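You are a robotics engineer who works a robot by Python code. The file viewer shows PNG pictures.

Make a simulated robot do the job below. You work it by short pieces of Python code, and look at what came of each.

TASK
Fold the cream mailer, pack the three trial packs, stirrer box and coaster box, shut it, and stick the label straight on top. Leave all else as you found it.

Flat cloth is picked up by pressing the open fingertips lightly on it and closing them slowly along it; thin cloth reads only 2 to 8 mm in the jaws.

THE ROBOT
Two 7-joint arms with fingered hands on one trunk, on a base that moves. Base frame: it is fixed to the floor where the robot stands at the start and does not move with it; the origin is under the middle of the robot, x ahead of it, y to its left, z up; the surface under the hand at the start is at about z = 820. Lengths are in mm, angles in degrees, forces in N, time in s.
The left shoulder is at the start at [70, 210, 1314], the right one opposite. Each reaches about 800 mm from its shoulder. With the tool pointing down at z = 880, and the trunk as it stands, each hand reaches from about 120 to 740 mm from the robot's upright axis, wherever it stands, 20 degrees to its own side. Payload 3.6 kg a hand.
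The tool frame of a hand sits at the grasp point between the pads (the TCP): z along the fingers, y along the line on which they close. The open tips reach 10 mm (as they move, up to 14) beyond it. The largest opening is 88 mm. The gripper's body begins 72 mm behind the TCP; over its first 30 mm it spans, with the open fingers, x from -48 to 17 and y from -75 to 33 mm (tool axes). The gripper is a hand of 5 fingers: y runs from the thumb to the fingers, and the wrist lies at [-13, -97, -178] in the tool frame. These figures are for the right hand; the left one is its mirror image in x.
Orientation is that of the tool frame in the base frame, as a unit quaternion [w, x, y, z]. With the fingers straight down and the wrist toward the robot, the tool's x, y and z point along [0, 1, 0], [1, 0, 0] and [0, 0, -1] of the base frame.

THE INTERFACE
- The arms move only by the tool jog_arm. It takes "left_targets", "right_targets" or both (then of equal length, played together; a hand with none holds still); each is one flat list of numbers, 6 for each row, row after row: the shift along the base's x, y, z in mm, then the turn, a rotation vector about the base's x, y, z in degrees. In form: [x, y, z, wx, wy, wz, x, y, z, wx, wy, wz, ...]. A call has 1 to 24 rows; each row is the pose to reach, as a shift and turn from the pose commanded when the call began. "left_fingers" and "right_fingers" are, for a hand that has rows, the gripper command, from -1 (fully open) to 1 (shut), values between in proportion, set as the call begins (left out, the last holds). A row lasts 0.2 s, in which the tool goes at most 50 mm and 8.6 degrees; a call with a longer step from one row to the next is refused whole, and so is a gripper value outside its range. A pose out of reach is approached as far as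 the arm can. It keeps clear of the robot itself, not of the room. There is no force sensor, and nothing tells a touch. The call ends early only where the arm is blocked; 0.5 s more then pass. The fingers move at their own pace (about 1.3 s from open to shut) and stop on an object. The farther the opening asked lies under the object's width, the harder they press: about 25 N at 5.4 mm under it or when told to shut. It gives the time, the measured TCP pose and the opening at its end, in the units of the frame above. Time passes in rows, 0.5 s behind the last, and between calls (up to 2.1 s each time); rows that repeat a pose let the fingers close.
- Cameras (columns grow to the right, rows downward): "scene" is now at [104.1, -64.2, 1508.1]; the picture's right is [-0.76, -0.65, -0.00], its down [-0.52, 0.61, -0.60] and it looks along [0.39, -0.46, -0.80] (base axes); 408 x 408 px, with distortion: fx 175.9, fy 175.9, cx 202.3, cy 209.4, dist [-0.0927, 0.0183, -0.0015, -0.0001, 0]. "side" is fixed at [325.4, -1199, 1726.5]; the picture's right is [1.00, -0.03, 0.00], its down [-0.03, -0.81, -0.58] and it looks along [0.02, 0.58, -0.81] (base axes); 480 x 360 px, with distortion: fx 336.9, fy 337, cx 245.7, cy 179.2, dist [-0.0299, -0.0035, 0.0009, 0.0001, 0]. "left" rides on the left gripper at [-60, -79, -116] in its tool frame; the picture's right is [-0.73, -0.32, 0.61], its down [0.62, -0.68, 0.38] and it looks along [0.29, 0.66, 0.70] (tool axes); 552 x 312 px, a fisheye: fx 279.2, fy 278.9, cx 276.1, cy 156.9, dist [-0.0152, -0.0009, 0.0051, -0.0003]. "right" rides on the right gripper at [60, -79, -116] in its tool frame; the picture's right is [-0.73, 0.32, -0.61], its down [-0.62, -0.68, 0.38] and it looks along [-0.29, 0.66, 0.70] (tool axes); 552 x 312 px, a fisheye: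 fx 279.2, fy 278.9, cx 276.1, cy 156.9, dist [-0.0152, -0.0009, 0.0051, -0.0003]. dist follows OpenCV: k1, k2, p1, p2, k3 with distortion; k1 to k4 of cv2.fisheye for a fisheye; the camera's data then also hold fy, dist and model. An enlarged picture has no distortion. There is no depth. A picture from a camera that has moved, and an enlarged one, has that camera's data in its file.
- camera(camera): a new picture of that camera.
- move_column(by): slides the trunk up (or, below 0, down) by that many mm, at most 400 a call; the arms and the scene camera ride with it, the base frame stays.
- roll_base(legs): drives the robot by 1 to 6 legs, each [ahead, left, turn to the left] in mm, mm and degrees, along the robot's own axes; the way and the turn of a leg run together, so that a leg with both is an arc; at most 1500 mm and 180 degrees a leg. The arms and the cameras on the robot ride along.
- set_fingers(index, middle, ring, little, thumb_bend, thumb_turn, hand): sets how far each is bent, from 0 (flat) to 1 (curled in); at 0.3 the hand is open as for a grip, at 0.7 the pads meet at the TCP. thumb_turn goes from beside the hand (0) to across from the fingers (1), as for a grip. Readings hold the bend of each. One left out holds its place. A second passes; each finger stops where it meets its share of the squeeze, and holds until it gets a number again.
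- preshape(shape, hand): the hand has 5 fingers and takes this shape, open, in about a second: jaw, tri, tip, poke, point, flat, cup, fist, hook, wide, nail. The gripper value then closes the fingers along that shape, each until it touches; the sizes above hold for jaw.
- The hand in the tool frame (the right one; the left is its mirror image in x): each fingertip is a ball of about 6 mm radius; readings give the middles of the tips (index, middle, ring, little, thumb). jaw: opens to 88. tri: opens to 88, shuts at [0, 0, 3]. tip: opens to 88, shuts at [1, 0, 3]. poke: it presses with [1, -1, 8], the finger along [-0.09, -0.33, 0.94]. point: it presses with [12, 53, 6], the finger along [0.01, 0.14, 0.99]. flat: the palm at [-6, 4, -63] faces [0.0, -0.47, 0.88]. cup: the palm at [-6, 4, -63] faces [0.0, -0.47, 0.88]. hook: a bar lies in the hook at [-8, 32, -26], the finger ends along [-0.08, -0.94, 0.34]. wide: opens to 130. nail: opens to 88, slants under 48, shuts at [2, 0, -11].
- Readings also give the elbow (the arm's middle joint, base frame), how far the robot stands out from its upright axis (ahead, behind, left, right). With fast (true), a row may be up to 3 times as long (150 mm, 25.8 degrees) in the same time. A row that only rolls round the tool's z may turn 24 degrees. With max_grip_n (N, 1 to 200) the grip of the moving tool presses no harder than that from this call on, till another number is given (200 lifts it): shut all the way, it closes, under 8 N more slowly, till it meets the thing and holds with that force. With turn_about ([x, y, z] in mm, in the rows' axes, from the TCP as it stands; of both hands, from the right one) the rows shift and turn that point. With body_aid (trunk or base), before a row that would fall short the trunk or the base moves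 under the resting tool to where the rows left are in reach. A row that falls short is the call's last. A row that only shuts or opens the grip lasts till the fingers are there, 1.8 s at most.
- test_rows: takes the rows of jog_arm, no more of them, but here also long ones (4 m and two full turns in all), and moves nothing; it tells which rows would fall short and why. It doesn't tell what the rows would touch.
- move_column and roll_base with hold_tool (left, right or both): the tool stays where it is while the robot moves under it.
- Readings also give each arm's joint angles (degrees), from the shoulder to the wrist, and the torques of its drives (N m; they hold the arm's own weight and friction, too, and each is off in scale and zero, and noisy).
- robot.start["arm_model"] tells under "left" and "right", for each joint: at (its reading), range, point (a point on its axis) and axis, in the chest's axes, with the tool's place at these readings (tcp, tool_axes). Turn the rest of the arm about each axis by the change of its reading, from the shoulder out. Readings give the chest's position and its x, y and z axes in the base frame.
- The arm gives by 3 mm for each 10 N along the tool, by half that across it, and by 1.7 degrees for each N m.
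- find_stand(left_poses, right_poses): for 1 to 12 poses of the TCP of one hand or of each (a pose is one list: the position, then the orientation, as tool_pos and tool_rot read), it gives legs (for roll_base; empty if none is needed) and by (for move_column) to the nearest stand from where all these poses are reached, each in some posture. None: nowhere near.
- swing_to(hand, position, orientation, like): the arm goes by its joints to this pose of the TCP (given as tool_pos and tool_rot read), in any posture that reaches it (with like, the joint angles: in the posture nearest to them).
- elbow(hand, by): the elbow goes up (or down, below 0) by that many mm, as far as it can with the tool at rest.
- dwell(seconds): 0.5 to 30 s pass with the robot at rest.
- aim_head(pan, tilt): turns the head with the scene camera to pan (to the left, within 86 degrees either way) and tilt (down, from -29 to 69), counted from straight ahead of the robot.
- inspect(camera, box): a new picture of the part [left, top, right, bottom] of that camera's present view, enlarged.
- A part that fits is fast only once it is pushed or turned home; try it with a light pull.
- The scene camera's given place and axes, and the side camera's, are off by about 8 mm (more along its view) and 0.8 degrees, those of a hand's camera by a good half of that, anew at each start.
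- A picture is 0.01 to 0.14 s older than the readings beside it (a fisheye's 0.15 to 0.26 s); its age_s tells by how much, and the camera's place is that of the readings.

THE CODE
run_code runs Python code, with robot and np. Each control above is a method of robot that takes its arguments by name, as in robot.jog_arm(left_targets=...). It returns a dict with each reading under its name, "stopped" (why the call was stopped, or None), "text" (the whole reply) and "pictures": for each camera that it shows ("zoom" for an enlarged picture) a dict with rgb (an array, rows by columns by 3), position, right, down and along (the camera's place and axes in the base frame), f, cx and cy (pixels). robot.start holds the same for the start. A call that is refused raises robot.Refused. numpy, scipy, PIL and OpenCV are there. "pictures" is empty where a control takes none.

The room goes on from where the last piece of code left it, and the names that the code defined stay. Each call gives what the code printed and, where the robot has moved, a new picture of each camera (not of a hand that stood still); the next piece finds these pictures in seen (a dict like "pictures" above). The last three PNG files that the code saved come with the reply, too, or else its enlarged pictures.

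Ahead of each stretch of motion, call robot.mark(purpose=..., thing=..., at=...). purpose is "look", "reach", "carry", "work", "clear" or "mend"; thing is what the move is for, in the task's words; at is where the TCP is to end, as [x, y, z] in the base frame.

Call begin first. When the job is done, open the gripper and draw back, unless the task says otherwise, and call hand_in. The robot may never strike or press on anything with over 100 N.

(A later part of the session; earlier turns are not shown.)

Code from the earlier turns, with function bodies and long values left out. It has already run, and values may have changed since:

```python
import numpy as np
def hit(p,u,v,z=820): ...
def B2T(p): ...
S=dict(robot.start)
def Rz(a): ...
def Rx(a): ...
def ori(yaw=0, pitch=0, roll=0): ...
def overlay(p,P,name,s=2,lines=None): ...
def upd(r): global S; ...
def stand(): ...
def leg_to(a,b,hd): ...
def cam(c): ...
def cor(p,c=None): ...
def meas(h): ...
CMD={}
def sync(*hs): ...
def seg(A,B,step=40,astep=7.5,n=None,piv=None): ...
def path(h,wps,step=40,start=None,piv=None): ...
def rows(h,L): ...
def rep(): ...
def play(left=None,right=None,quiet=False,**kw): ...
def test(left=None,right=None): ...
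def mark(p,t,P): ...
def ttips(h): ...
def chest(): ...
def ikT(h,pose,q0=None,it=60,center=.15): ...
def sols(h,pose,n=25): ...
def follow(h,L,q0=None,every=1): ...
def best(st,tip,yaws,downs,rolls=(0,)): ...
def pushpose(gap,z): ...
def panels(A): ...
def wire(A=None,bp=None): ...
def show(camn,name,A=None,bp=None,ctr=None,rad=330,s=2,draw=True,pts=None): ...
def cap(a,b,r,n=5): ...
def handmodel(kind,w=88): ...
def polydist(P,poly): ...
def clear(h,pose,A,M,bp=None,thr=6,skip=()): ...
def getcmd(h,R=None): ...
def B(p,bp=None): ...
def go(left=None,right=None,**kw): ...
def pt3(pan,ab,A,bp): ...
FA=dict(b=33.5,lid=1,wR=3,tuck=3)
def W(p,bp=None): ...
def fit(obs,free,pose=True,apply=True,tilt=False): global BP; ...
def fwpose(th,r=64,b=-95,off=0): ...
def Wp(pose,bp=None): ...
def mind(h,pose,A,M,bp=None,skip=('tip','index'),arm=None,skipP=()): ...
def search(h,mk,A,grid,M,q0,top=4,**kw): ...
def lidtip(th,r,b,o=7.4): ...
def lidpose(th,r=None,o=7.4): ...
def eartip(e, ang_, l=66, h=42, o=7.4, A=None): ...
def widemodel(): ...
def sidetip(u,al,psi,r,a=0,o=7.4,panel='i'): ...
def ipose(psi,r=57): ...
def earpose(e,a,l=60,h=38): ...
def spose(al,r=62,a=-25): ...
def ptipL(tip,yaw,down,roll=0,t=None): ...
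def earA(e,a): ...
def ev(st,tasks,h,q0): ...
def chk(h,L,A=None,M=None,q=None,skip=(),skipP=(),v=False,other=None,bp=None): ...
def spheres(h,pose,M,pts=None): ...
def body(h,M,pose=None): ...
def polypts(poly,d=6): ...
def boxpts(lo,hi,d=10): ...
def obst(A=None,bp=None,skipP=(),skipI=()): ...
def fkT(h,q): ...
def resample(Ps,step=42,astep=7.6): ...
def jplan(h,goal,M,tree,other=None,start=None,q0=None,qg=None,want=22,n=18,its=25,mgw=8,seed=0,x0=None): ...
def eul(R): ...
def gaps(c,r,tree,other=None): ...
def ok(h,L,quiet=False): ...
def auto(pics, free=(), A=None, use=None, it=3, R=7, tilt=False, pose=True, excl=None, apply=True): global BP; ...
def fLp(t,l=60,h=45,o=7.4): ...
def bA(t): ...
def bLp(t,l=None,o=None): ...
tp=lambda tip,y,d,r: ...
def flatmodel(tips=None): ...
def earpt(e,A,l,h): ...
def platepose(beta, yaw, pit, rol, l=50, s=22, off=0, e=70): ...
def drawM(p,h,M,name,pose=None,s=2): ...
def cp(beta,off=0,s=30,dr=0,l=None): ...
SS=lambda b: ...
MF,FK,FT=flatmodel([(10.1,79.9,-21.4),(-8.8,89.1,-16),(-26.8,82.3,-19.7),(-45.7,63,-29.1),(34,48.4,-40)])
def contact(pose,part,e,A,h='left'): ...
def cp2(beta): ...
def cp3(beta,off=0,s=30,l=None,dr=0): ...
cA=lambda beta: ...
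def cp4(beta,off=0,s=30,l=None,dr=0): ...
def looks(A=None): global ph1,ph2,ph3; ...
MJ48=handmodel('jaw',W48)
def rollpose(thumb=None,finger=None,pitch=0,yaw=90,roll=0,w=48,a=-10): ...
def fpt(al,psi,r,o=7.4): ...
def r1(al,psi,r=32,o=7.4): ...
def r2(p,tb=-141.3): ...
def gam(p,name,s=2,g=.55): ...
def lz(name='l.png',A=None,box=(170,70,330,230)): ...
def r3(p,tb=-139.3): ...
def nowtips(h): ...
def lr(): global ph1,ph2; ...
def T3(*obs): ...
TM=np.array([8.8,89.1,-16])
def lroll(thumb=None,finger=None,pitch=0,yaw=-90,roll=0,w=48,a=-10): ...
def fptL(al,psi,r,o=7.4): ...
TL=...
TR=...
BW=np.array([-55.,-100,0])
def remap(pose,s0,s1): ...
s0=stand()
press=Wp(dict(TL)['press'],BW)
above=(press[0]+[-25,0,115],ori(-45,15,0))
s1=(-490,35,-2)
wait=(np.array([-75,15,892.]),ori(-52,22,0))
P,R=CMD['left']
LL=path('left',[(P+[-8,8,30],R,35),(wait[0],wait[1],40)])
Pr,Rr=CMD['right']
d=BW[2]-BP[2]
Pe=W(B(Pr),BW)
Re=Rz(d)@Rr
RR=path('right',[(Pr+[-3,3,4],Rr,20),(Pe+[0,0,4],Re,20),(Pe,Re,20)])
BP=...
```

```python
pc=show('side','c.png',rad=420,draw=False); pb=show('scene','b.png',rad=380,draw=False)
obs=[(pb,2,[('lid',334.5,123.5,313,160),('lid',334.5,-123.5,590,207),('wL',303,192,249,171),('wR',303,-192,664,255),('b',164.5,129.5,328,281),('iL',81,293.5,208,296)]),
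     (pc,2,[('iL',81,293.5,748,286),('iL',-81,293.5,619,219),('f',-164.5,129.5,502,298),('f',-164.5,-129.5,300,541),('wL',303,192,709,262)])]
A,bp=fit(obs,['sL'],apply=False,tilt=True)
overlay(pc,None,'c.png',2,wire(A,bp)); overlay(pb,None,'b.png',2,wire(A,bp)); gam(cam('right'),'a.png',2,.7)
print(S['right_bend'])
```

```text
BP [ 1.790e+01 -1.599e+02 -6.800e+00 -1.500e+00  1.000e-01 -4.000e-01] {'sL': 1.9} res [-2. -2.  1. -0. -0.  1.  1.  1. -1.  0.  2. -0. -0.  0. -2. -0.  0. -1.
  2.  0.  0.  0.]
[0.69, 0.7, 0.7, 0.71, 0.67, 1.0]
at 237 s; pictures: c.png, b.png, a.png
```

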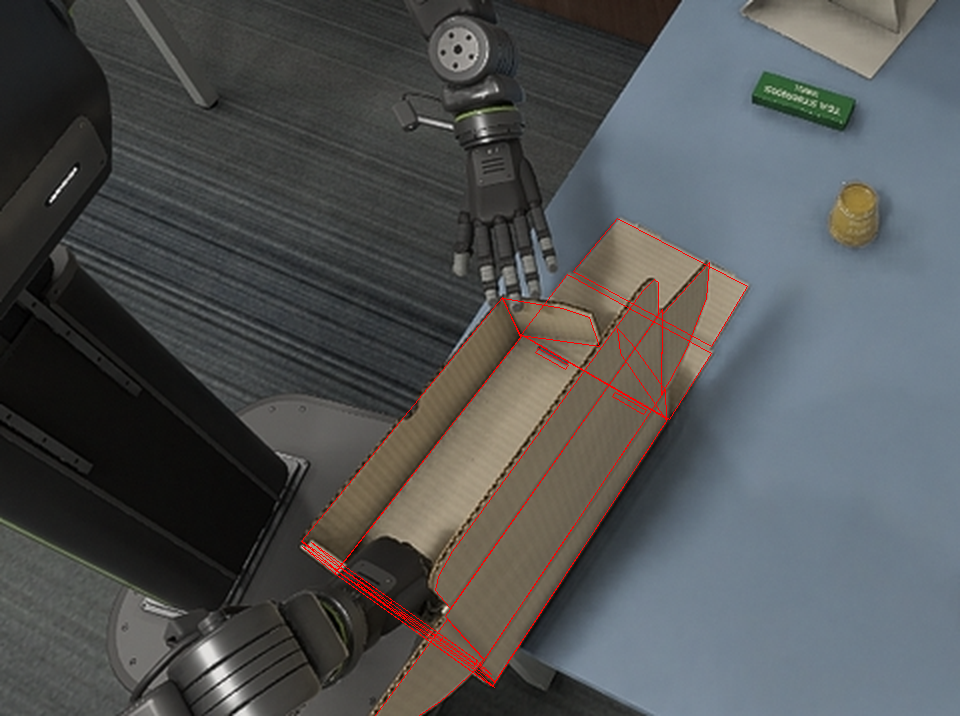

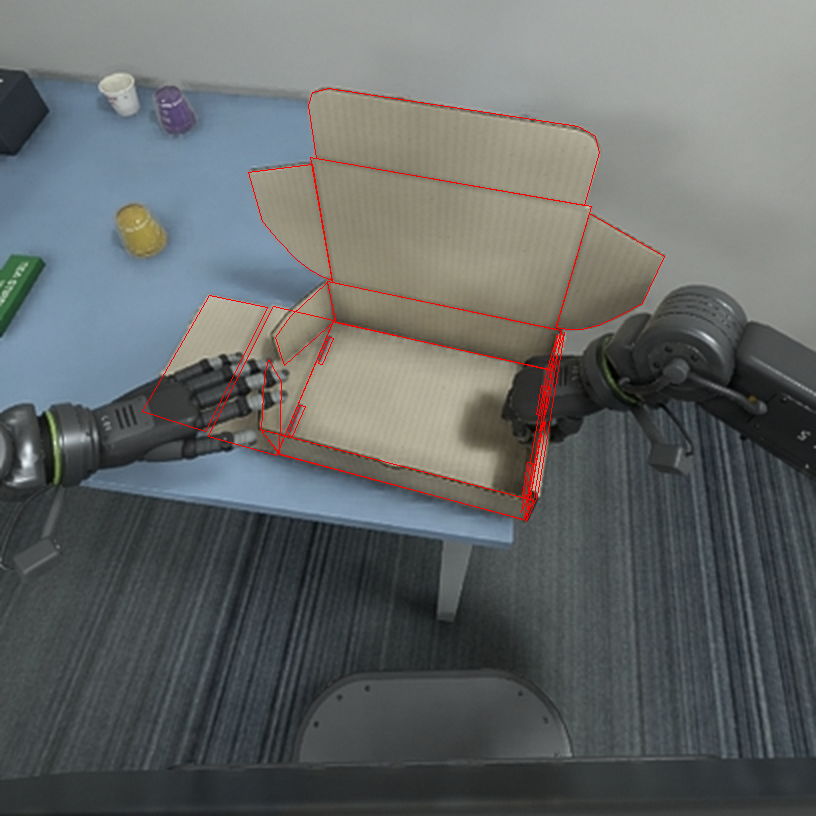

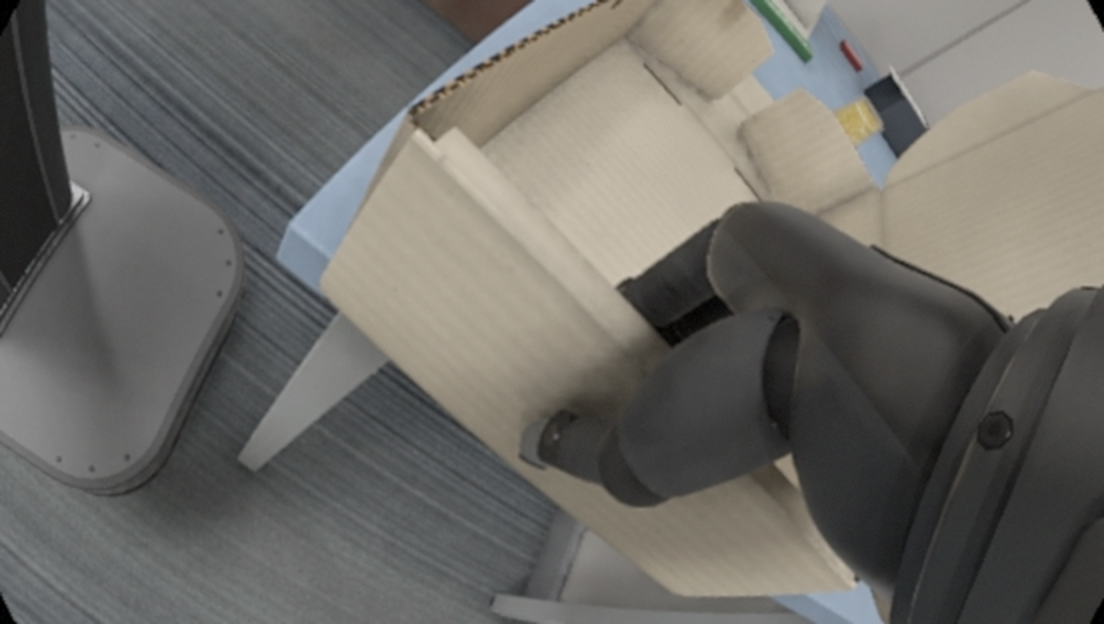

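```python
BP=np.array(bp[:3]); Pr,Rr=CMD['right']
d=BW[2]-BP[2]; Pe=W(B(Pr),BW); Re=Rz(d)@Rr; print(Pe,eul(Re))
RR=seg((Pr,Rr),(Pr+[-3,3,4],Rr),n=1)+seg((Pr+[-3,3,4],Rr),(Pe+[0,0,4],Re),n=5)+[(Pe,Re)]
chk('right',RR)
mark('carry','cream mailer',Pe)
go(right=RR); BP=np.array(BW,float)
pc=show('side','c.png',rad=420); pb=show('scene','b.png',rad=380)
```

```text
[ -66.67093321 -225.70834668  861.08661382] [95. -2.  0.]
 margin [19, 18, 18, 17, 16, 15, 15] 
 clear []   
 q [  24.   40.  -56.  122. -124.   66.  155.] elb [-153. -587. 1023.]
left [-76.6  13.7 893.1] err [-1.6 -1.3  1.1] 0.4 w 80.6 q [  4.  77. -45. 122. 118. -15. -71.] elb [-388.  278. 1156.]
right [ -69.2 -226.4  856.6] err [-2.5 -0.7 -4.5] 1.5 w 0.6 q [  22.   38.  -55.  121. -126.   69.  155.] elb [-159. -580. 1015.]
at 239 s; pictures: scene, right, side, c.png, b.png
```

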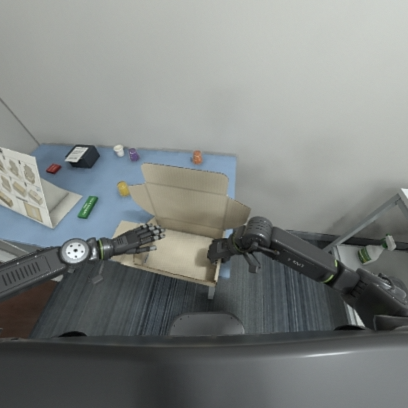

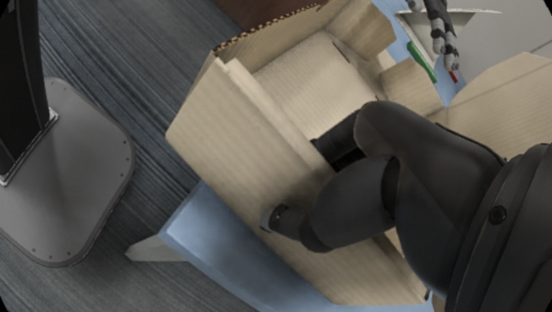

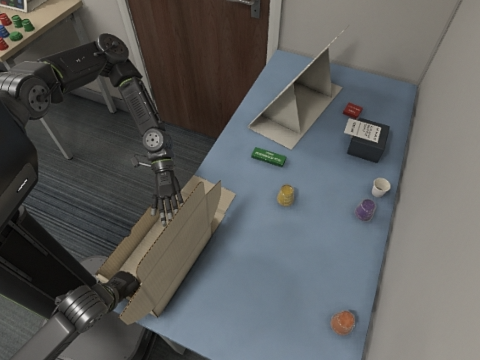

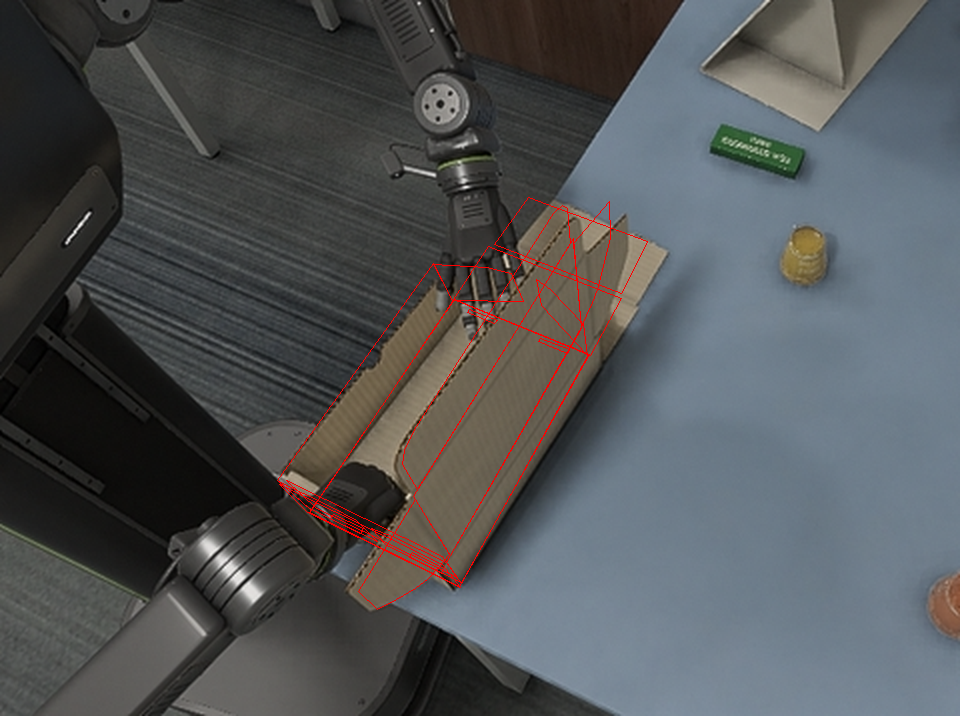

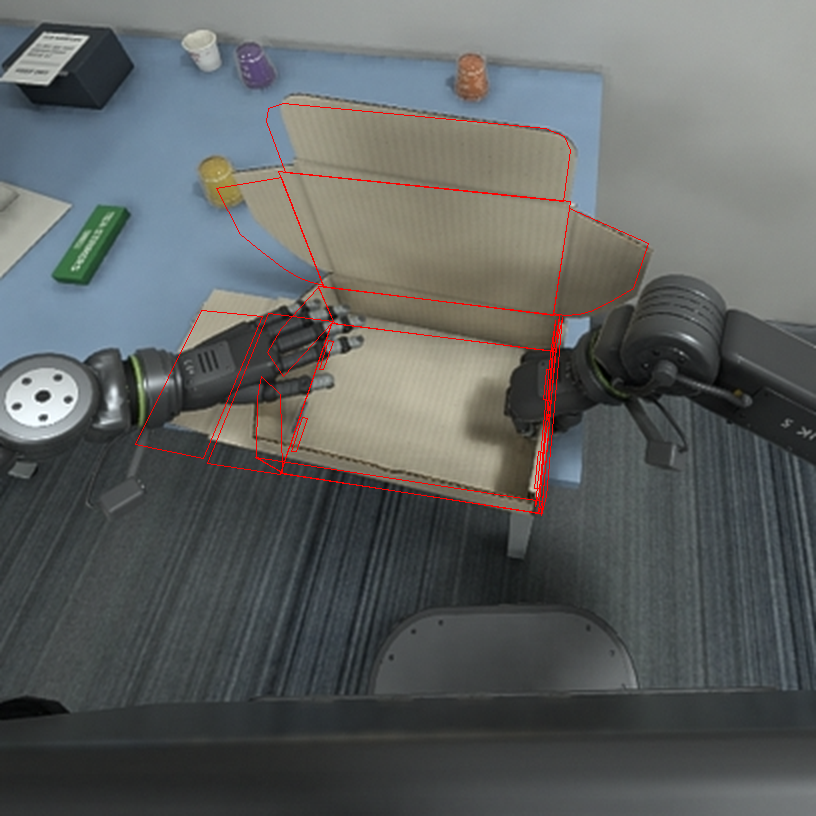

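```python
obs=[(pb,2,[('lid',334.5,123.5,293,162),('lid',334.5,-123.5,574,203),('wL',303,192,232,174),('wR',303,-192,651,247),('b',164.5,129.5,328,276),('iL',81,293.5,214,291),('f',-164.5,129.5,254,438)]),
     (pc,2,[('iL',81,293.5,668,253),('iL',-81,293.5,552,204),('f',-164.5,-129.5,283,473),('wL',303,192,626,214)])]
A,bp=fit(obs,['b'],apply=False,tilt=False)
overlay(pc,None,'c.png',2,wire(A,bp)); overlay(pb,None,'b.png',2,wire(A,bp))
print(W((-84,217,820),bp),W((-81,293,820),bp),W((-86,-132,820),bp))
```

```text
BP [-46.5 -98.6  -3.8] {'b': 87.8} res [-2. -3.  2.  1. -1. -1.  2.  2. -1. -2.  1.  0.  1. -1. -1. -0. -1. -3.
  0. -0.  0. -1.]
[-115.8277853   123.51905161  820.        ] [-107.74532752  199.14757716  820.        ] [-141.19339889 -224.56367655  820.        ]
at 239 s; pictures: c.png, b.png
```

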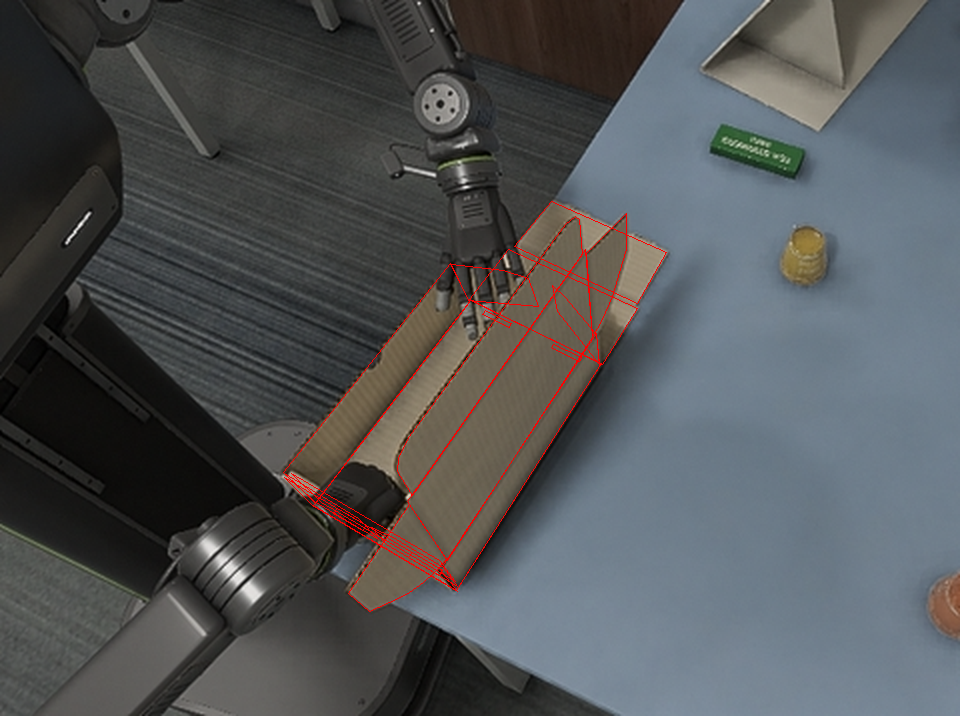

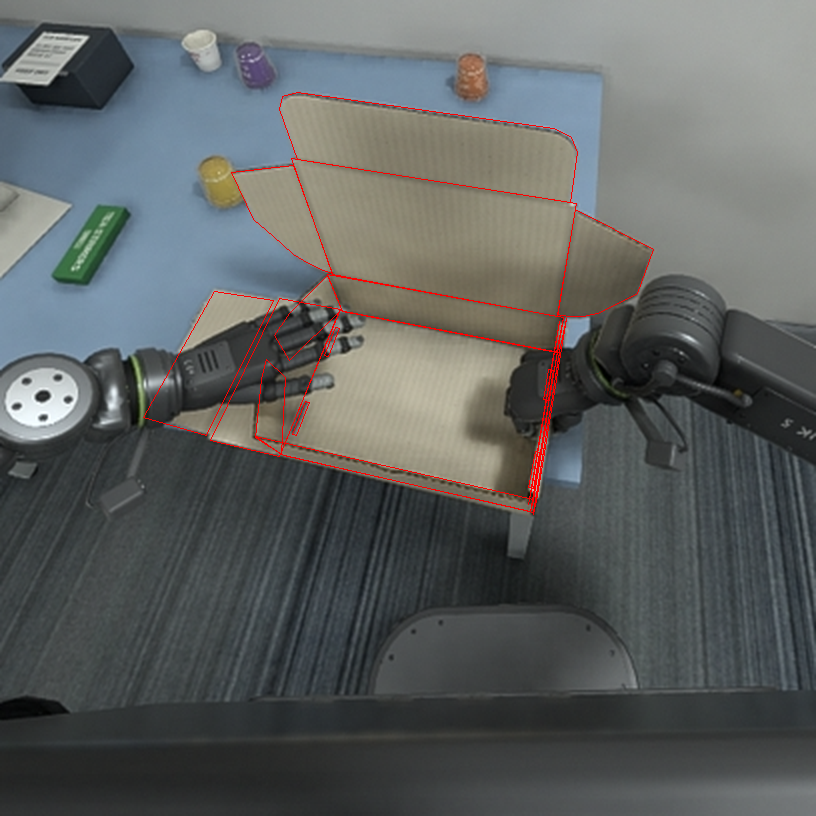

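```python
BP=np.array(bp[:3]); FA['b']=87.7; Pr,Rr=CMD['right']
RR=seg((Pr,Rr),(Pr+[0,0,1.5],Rz(4.5)@Rr),n=2)
chk('right',RR)
mark('carry','cream mailer',RR[-1][0])
go(right=RR)
c=np.array([-69,-226,0.]); BP=np.r_[(Rz(4.5)@(np.r_[BP[:2],0]-c)+c)[:2],BP[2]+4.5]; print(BP)
pc=show('side','c.png',rad=420); pb=show('scene','b.png',rad=380)
```

```text
margin [15, 16] 
 clear []   
 q [  28.   41.  -60.  120. -120.   65.  152.] elb [-138. -588. 1034.]
left [-76.6  13.7 893.1] err [-1.6 -1.3  1.1] 0.5 w 80.6 q [  4.  77. -45. 122. 118. -15. -71.] elb [-388.  278. 1156.]
right [ -68.7 -226.6  858.8] err [-2.  -0.9 -3.8] 1.3 w 0.1 q [  23.   38.  -55.  121. -123.   70.  150.] elb [-152. -582. 1017.]
[-56.61073735 -97.24983404   0.66042702]
at 239 s; pictures: scene, right, side, c.png, b.png
```

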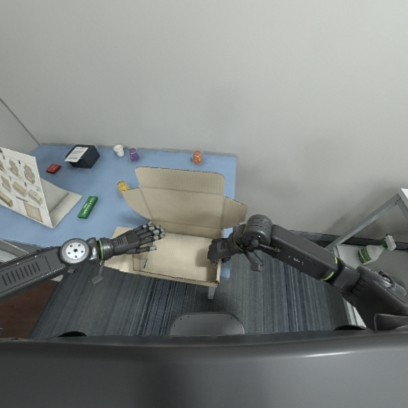

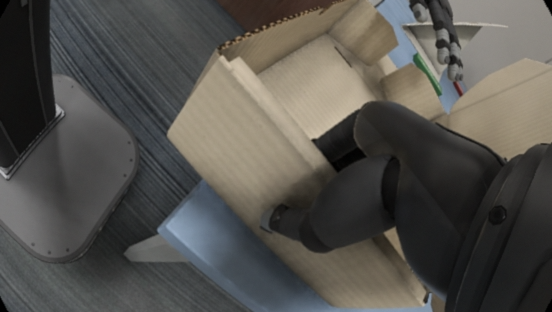

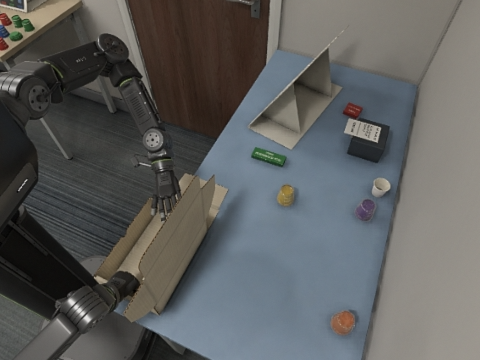

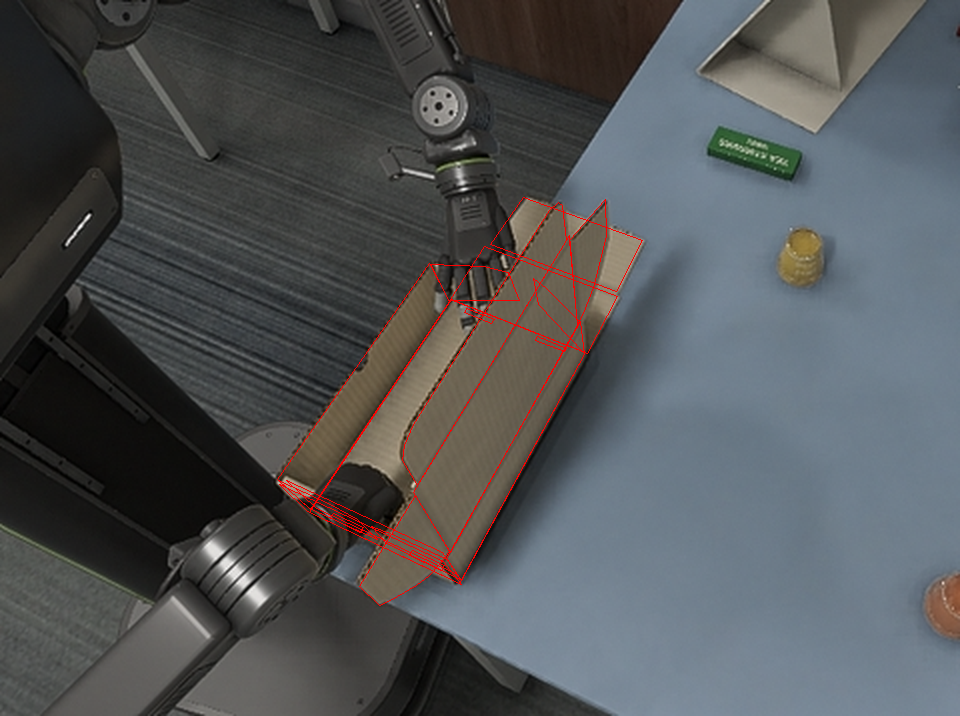

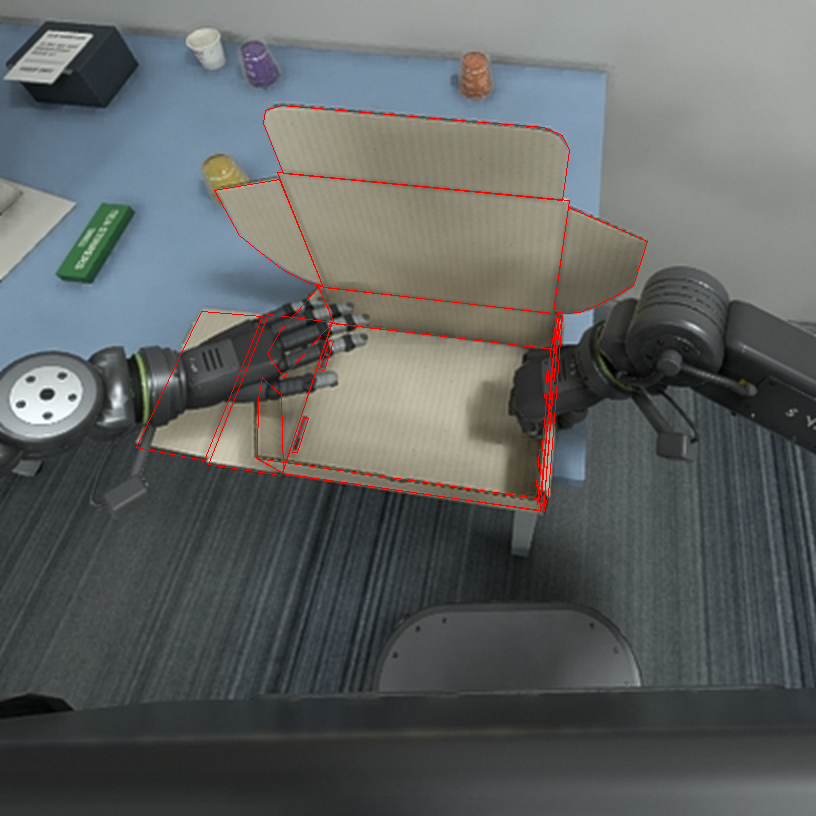

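```python
p=cor(cam('side')); print('leg of other table',B2T(hit(p,67,158,0)).round(),'door foot',B2T(hit(p,155,115,0)).round())
Pr,Rr=CMD['right']
top=(np.array([-72,-222,935.]),ori(92,3,0))
RR=[(Pr,Rr)]*2+path('right',[(Pr+[0,0,25],Rr,25),(top[0],top[1],30)])
chk('right',RR,M=MJ48)
mark('clear','right side of the mailer',top[0])
go(right=RR,right_fingers=-0.09)
s0=stand(); s1=(-490,35,-2)
for h,M in(('left',MF),('right',MJ48)):
    print(h,[round(mind(h,remap(CMD[h],s0,np.array(s0)*(1-t)+np.array(s1)*t),FA,M,skip=())) for t in np.linspace(0,1,9)],remap(CMD[h],s0,s1)[0].round())
pb=show('scene','b.png',rad=380)
```

```text
leg of other table [-1337.   481.     0.] door foot [-1018.  1067.     0.]
 margin [16, 16, 15, 12, 7] 
 clear [15, 15, 18, 18, 31]   
 q [  28.   43.  -52.  132. -119.   68.  165.] elb [-140. -600. 1042.]
left [-74.8  14.5 893. ] err [ 0.2 -0.5  1. ] 0.4 w 80.6 q [  4.  77. -44. 122. 119. -15. -71.] elb [-392.  276. 1159.]
right [ -74.9 -223.9  934.2] err [-2.9 -1.9 -0.8] 1.7 w 47.0 q [  28.   42.  -52.  133. -121.   70.  166.] elb [-140. -597. 1038.]
left [36, 41, 39, 37, 41, 46, 59, 75, 95] [-119.  215.  892.]
right [31, 24, 32, 45, 36, 29, 25, 25, 27] [-165.  -17.  935.]
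at 242 s; pictures: scene, right, side, b.png
```

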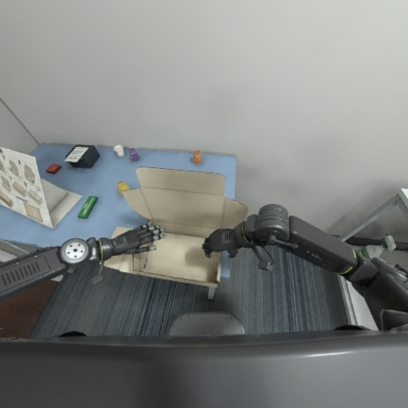

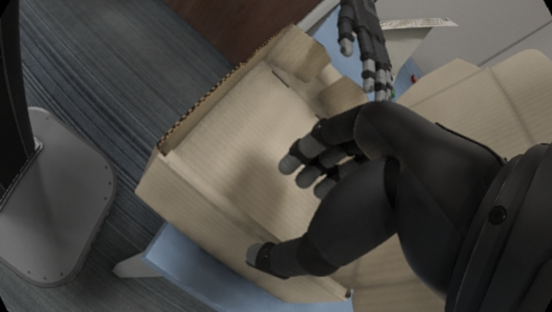

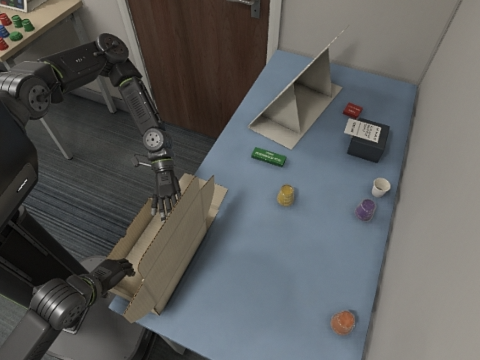

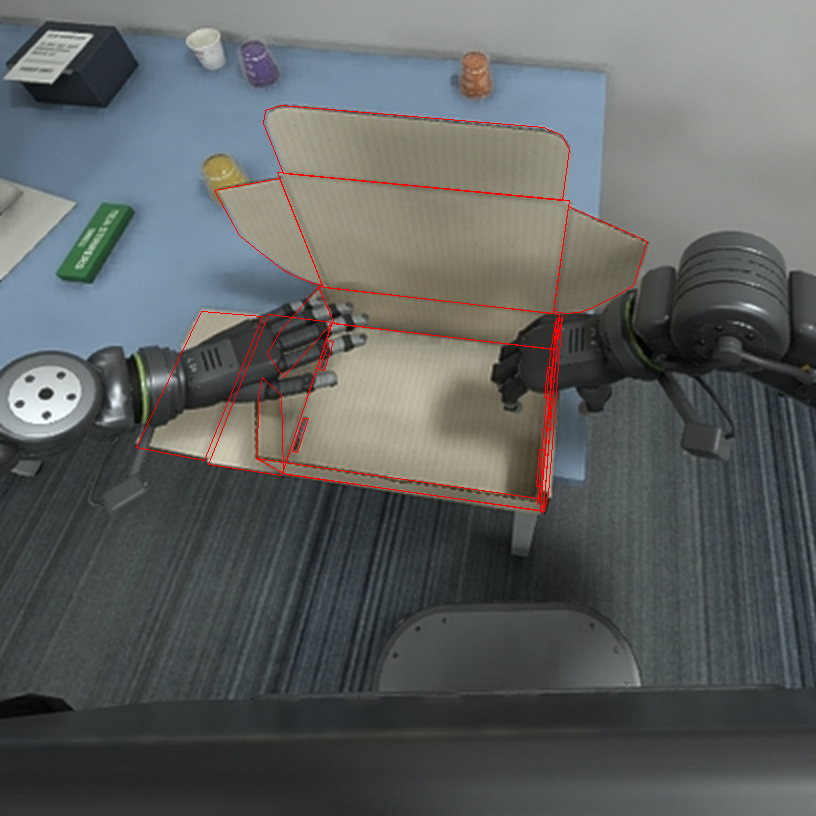

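```python
mark('reach','left side of the mailer',remap(CMD['left'],s0,s1)[0])
oldC=dict(CMD)
r=upd(robot.roll_base(legs=[leg_to(*s1)])); print(stand(),chest()[0])
sync(); rep()
pb=show('scene','b.png',rad=400); pc=show('side','c.png',rad=420)
```

```text
(np.float64(-489.4), np.float64(35.6), np.float64(-1.7)) [-485.46646741   36.44349475 1244.9       ]
left [-120.3  219.6  891.9] err [0. 0. 0.] 0.0 w 80.6 q [  5.  77. -45. 122. 118. -15. -70.] elb [-376.  538. 1158.]
right [-166.1  -15.3  932.3] err [0. 0. 0.] 0.0 w 47.0 q [  27.   42.  -52.  133. -121.   70.  166.] elb [-303. -370. 1038.]
at 245 s; pictures: scene, right, left, side, b.png, c.png
```

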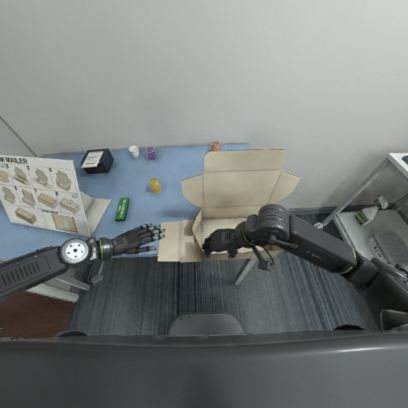

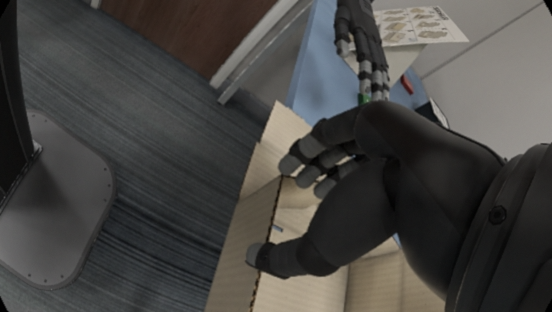

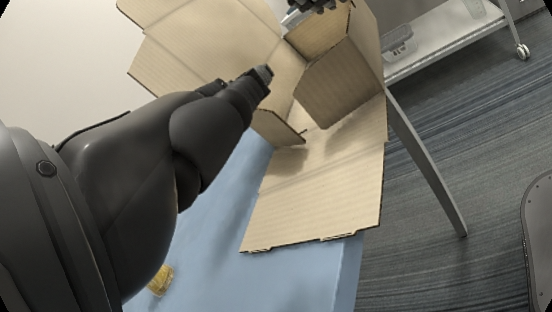

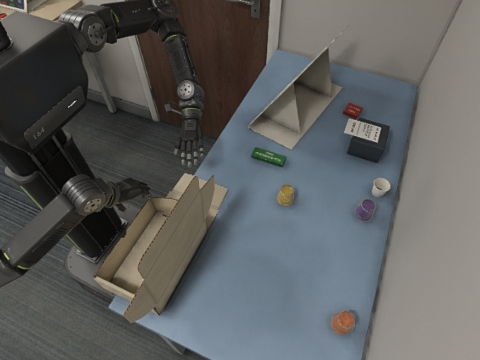

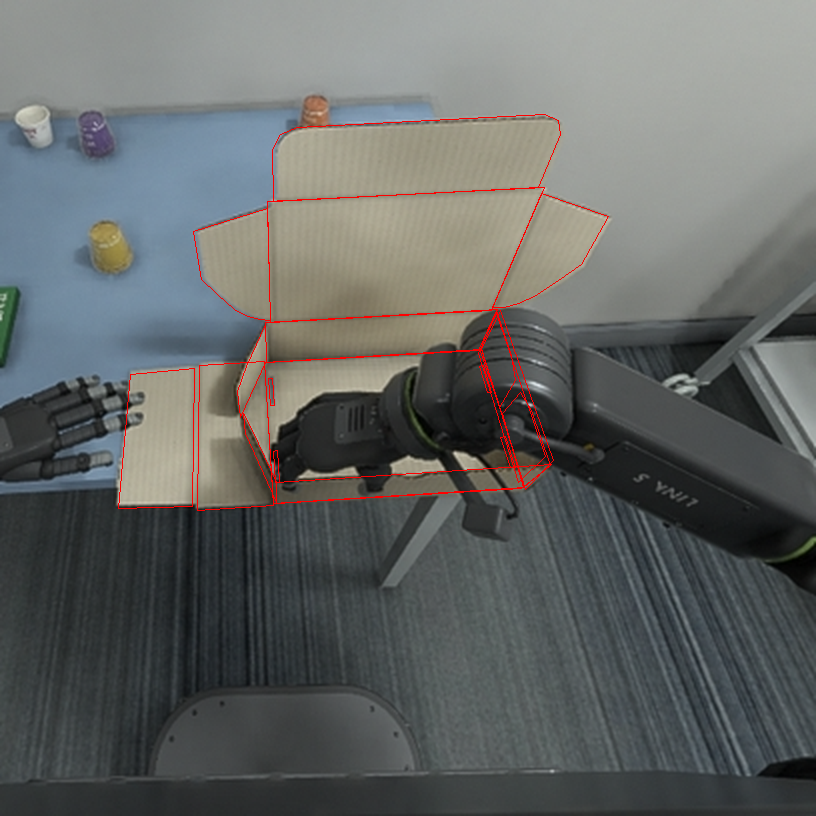

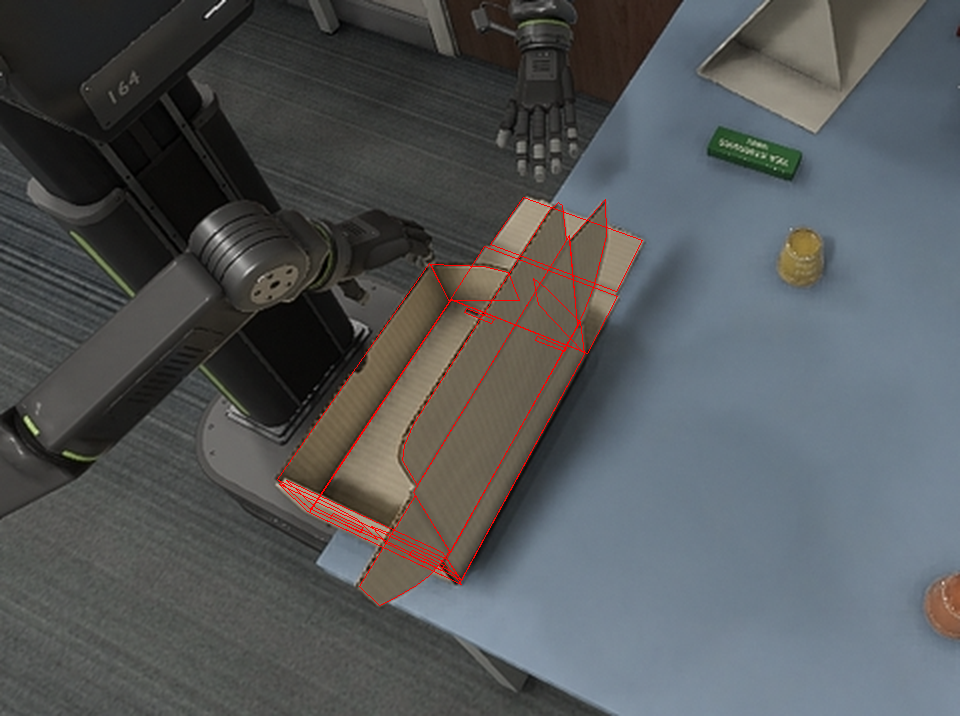

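```python
pl=cor(cam('left')); overlay(pl,None,'a.png',2,[np.vstack([np.linspace(a,b,8) for a,b in zip(l[:-1],l[1:])]) for l in wire()])
pb=show('scene','b.png',ctr=W((0,180,850)),rad=150)
gam(pl,'c.png',2,.8)
print(getcmd('left')[0],getcmd('right')[0],meas('left')[0],meas('right')[0])
```

```text
[-121.15900454  219.33289666  892.4918989 ] [-166.06055163  -15.50573077  933.16050803] [-120.27682762  219.58709141  891.9       ] [-166.05215351  -15.29223834  932.3       ]
at 245 s; pictures: scene, side, a.png, b.png, c.png
```

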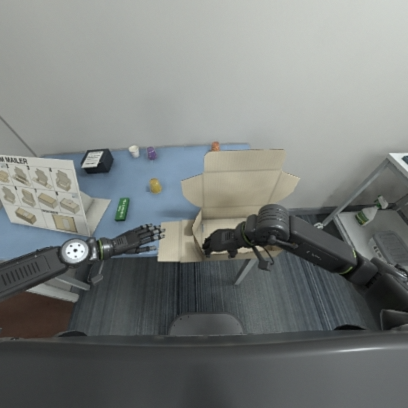

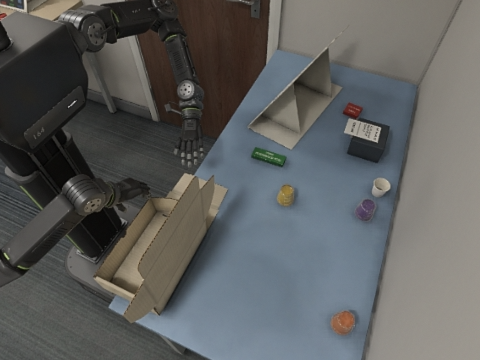

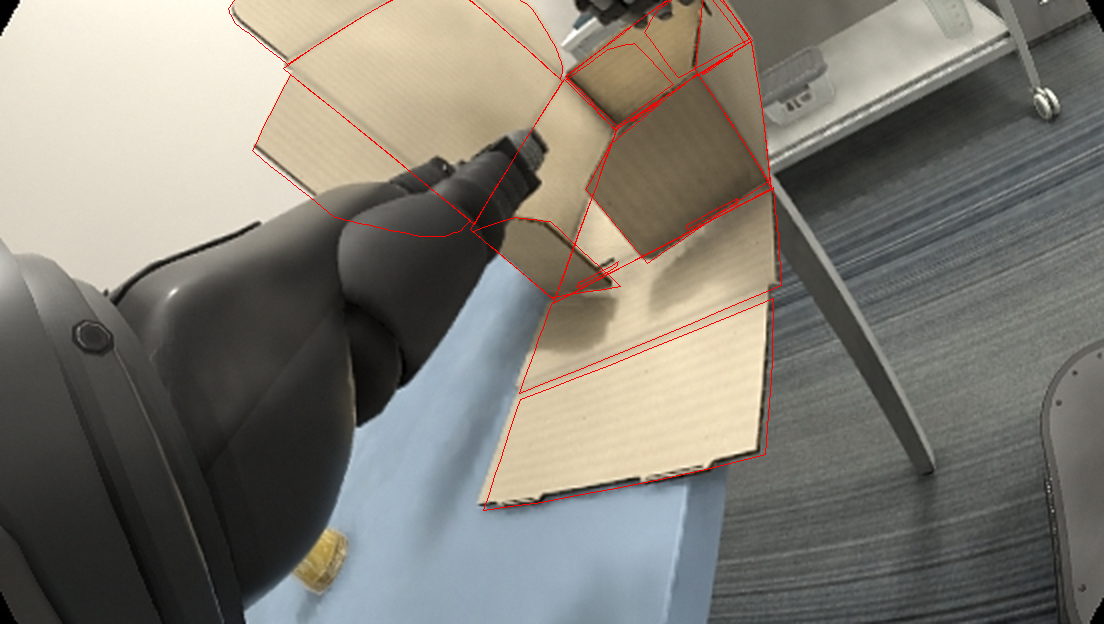

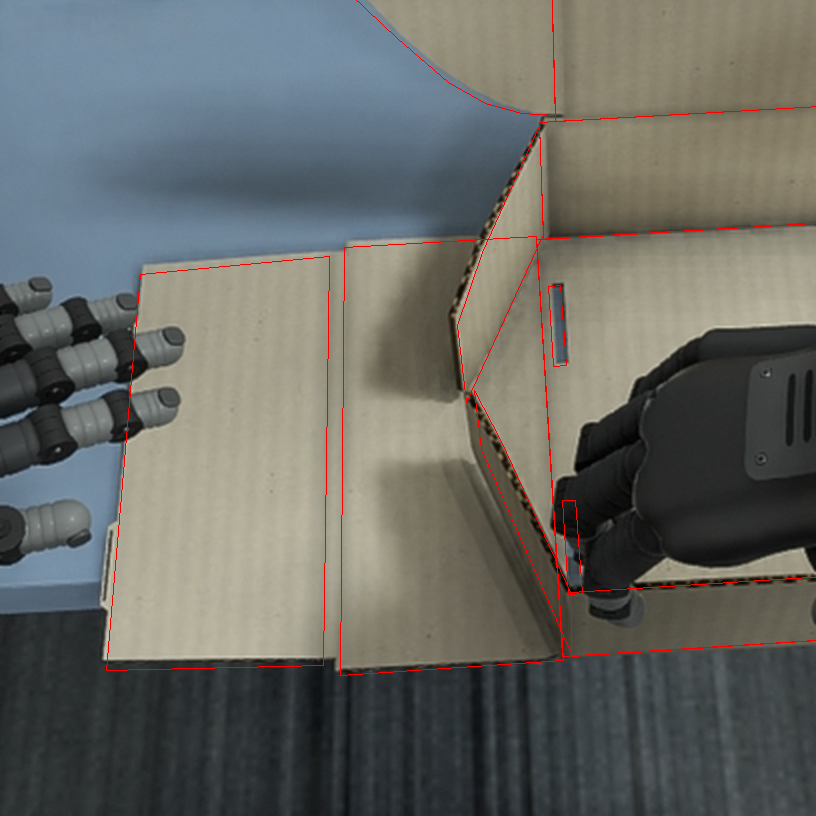

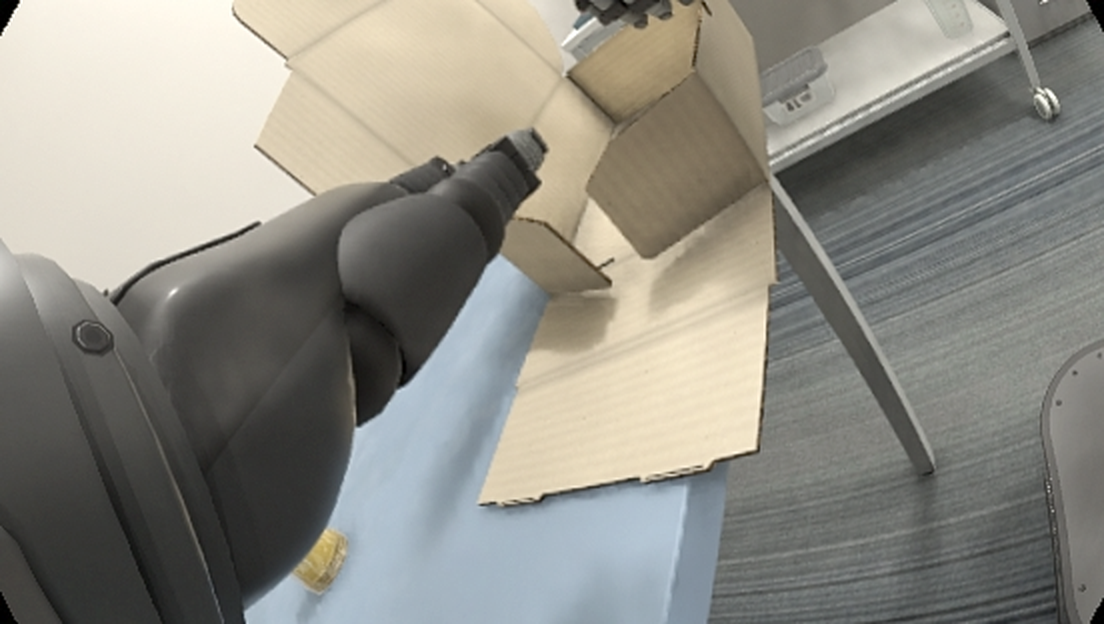

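```python
obs=[(pb,2,[('iL',81,293.5,141,265),('iL',-81,293.5,103,660),('sL',88,211,346,241),('sL',-88,211,335,668),('b',164.5,129.5,543,117),('bL',158.5,187,452,316),('bL',147,212,461,389),('f',-164.5,129.5,571,591),('base',64,126.5,557,283),('base',28,126.5,562,363)]),
     (pl,2,[('iL',81,293.5,479,504),('iL',-81,293.5,759,451),('sL',-88,211,776,282),('fL',-90,212,645,259),('fL',-147,212,586,189),('fL',-158.5,187,613,131),('bL',90,212,611,286),('bL',147,212,546,221),('wL',303,192,256,148),('f',-164.5,129.5,696,71)])]
A,bp=fit(obs,['fL','bL','f','b'])
print(np.round(S['right_fingertips'],1))
for e in('fL','bL'): print(e,[earpt(e,FA,l,h).round() for l,h in((82.5,4),(82.5,60),(57,72))])
def hk(b,z,p=20,a=-11,yaw=90): return Wp((np.array([a,b,z],float),ori(yaw,p,0)))
for b,z,e in [(157,925,None),(157,880,None),(157,853,None),(120,853,82),(92,853,101),(92,840,101),(88,840,105)]:
    A=dict(FA) if e is None else dict(FA,fL=e,bL=e)
    if b<100: A['sL']=88
    print(b,z,clear('right',hk(b,z),A,MJ48,thr=9))
```

```text
BP [-57.5 -97.7  -0.1] {'fL': 72.0, 'bL': 66.2, 'f': 85.1, 'b': 88.4} res [  2.   1.   1.   1.   1.   1.   1.   1.   0.   2.  12. -23.  -0. -23.
  -1.   1.   0.  -0.  -0.  -0.   1.   3.  -0.   2.   1.   3.  -1.   1.
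  -1.  -1.  -2.   6.   6.   1.   3.   1.  -1.   0.  -0.  -0.]
[[  6.3  29.9   3.8]
 [-10.3  30.3   3.2]
 [-23.8  29.5   0. ]
 [-36.2  31.9 -11.5]
 [  0.  -31.    2.1]]
fL [array([ -9., 155., 832.]), array([-13., 155., 888.]), array([-39., 147., 898.])]
bL [array([ 11., 163., 828.]), array([ 13., 163., 884.]), array([ 36., 153., 895.])]
157 925 []
157 880 []
157 853 []
120 853 ['ftips-fL 2', 'ftips-bL -2', 'fing-fL 2', 'fing-bL 3']
92 853 ['ftips-fL -1', 'ftips-bL -6', 'ftips-sL 5', 'fing-fL -1', 'fing-bL -4', 'fing-sL 0', 'fing-iL 7']
92 840 ['cam-f 7', 'ftips-fL -2', 'ftips-bL -6', 'ftips-sL 5', 'ttip-base -1', 'ttip-table 2', 'fing-fL -6', 'fing-bL -6', 'fing-sL -0', 'thumb-base 7']
88 840 ['cam-f 7', 'ftips-fL -1', 'ftips-bL -7', 'ftips-sL 9', 'ttip-base -1', 'ttip-table 2', 'fing-fL -7', 'fing-bL -6', 'fing-sL 4', 'thumb-base 7']
at 245 s; pictures: none, as the robot has not moved
```

```python
obs[0][2][5]=('bL',147,212,452,316); obs[0][2][6]=('bL',90,212,461,389)
A,bp=fit(obs,['fL','bL','f','b'])
for e in('fL','bL'): print(e,[earpt(e,FA,l,h).round() for l,h in((82.5,4),(82.5,60),(57,72))])
for p,b,z,e in [(17,84,839,110),(17,84,839,115),(17,84,839,120),(20,85,840,110),(20,85,840,115),(23,86,841,110),(23,86,841,115)]:
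    A=dict(FA,fL=e,bL=e,sL=88); print(p,b,z,e,clear('right',hk(b,z,p),A,MJ48,thr=9))
loc=np.array(S['left_fingertips']); print(loc.round(1)); print({k:v[[0,-1]].round() for k,v in MF.items() if k.startswith(('f','t'))})
def sideang(pose,M,h='left'):
    # least side angle that keeps the (straight) side+inner panel off every sphere behind it
    best=(-99,None)
    for k,m in M.items():
        c=B((m[:,:3]*([-1,1,1] if h=='left' else [1,1,1]))@pose[1].T+pose[0]); r=m[:,3]+1.4
        y=c[:,1]-132.5; z=c[:,2]-821.7; rho=np.hypot(y,z); ov=np.maximum(0,np.abs(c[:,0])-86); re=np.sqrt(np.maximum(r**2-ov**2,0))
        ok_=(ov<r)&(rho<165+re)
        if ok_.any():
            a=np.degrees(np.arctan2(z,y)+np.arcsin(np.clip(re/rho,0,1)))[ok_]; i=a.argmax()
            if a[i]>best[0]: best=(round(a[i],1),k,round(rho[ok_][i]),round(c[ok_][i,0]))
    return best
def tabgap(pose,M,h='left'):
    c,r=spheres(h,pose,M); q=np.maximum(np.maximum(np.array([-106,-269,797])-c,c-np.array([530,1000,820])),0); return round((np.linalg.norm(q,axis=1)-r).min(),1)
def up(al,a,r,yaw,down,roll=0,t=TM): return Wp(ptipL(sidetip(1,al,0,r,a,7.4,'s'),yaw,down,roll,t))
for al,a,r,yaw,dn,ro in [(-6,-64,70,-25,3,0),(0,-64,70,-25,3,0),(10,-64,70,-30,3,0),(20,-58,70,-40,4,3),(30,-48,70,-50,5,6),(45,-35,70,-62,7,10),(60,-25,70,-70,9,11),(75,-20,70,-75,11,11),(88,-18,70,-78,13,11)]:
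    p=up(al,a,r,yaw,dn,ro); q,e,mg,pts=ikT('left',p,None,60); print(al,sideang(p,MF),tabgap(p,MF),p[0].round(),round(mg),round(e,1),pts[3].round())
```

```text
BP [-57.4 -98.1  -0.1] {'fL': 71.6, 'bL': 64.0, 'f': 85.0, 'b': 87.3} res [ 2.  1.  1.  0.  1.  1.  2.  0.  1.  1.  0.  0.  0.  3. -0.  1.  1. -0.
  0. -0.  1.  2. -1.  2.  0.  3. -1.  1. -1. -1. -2.  6.  3.  2. -0.  3.
 -2.  3. -0. -0.]
fL [array([ -9., 156., 833.]), array([-14., 156., 888.]), array([-39., 147., 898.])]
bL [array([ 13., 166., 829.]), array([ 15., 166., 885.]), array([ 39., 154., 896.])]
17 84 839 110 ['ftips-fL 2', 'ftips-bL -5', 'ttip-base -1', 'ttip-table 2', 'fing-fL -6', 'fing-bL -3', 'fing-sL 6', 'thumb-base 8']
17 84 839 115 ['ftips-fL 9', 'ftips-bL 1', 'ttip-base -1', 'ttip-table 2', 'fing-fL -3', 'fing-bL -1', 'fing-sL 6', 'thumb-base 8']
17 84 839 120 ['palm-fL 7', 'palm-bL 9', 'ftips-bL 7', 'ttip-base -1', 'ttip-table 2', 'fing-fL 2', 'fing-bL 2', 'fing-sL 6', 'thumb-base 8']
20 85 840 110 ['cam-f 7', 'ftips-fL 3', 'ftips-bL -5', 'ttip-base -1', 'ttip-table 2', 'fing-fL -7', 'fing-bL -3', 'fing-sL 7', 'thumb-base 7']
20 85 840 115 ['cam-f 7', 'ftips-bL 1', 'ttip-base -1', 'ttip-table 2', 'fing-fL -1', 'fing-bL 0', 'fing-sL 7', 'thumb-base 7']
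23 86 841 110 ['cam-f 3', 'ftips-fL 4', 'ftips-bL -5', 'ttip-base -2', 'ttip-table 1', 'fing-fL -6', 'fing-bL -4', 'fing-sL 7', 'thumb-base 6']
23 86 841 115 ['cam-f 3', 'ftips-bL 1', 'ttip-base -2', 'ttip-table 1', 'fing-fL -1', 'fing-bL 1', 'fing-sL 7', 'thumb-base 6']
[[-10.1  79.9 -21.4]
 [  8.8  89.1 -16. ]
 [ 26.8  82.3 -19.7]
 [ 45.6  63.  -29.5]
 [-34.2  47.2 -39. ]]
{'f1': array([[ 11.,  18., -68.,   8.],
       [ 10.,  80., -21.,   8.]]), 'f2': array([[ -7.,  19., -67.,   8.],
       [ -9.,  89., -16.,   8.]]), 'f3': array([[-24.,  18., -68.,   8.],
       [-27.,  82., -20.,   8.]]), 'f4': array([[-39.,  12., -72.,   7.],
       [-46.,  63., -29.,   7.]]), 'thumb': array([[  8., -30., -83.,  10.],
       [ 34.,  48., -40.,   8.]])}
-6 (np.float64(-3.1), 'f3', 97, -82) 6.4 [-183.  123.  744.] 40 0.0 [-439.  433. 1000.]
0 (np.float64(1.9), 'f2', 79, -84) 6.4 [-183.  124.  751.] 38 0.0 [-439.  437. 1004.]
10 (np.float64(13.0), 'f1', 59, -83) 6.0 [-181.  130.  763.] 35 0.0 [-426.  456. 1018.]
20 (np.float64(22.8), 'f1', 63, -78) 11.5 [-169.  141.  776.] 33 0.0 [-423.  473. 1035.]
30 (np.float64(31.5), 'f1', 66, -69) 22.5 [-149.  149.  789.] 33 0.0 [-406.  485. 1048.]
45 (np.float64(46.5), 'f2', 70, -35) 35.6 [-122.  152.  807.] 35 0.0 [-435.  452. 1015.]
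60 (np.float64(61.5), 'f2', 70, -25) 47.7 [-102.  144.  822.] 36 0.0 [-391.  462. 1024.]
75 (np.float64(76.5), 'f2', 70, -20) 56.9 [-92. 131. 834.] 37 0.0 [-358.  464. 1032.]
88 (np.float64(89.5), 'f2', 70, -18) 61.3 [-87. 119. 840.] 37 0.0 [-334.  464. 1039.]
at 245 s; pictures: none, as the robot has not moved
```

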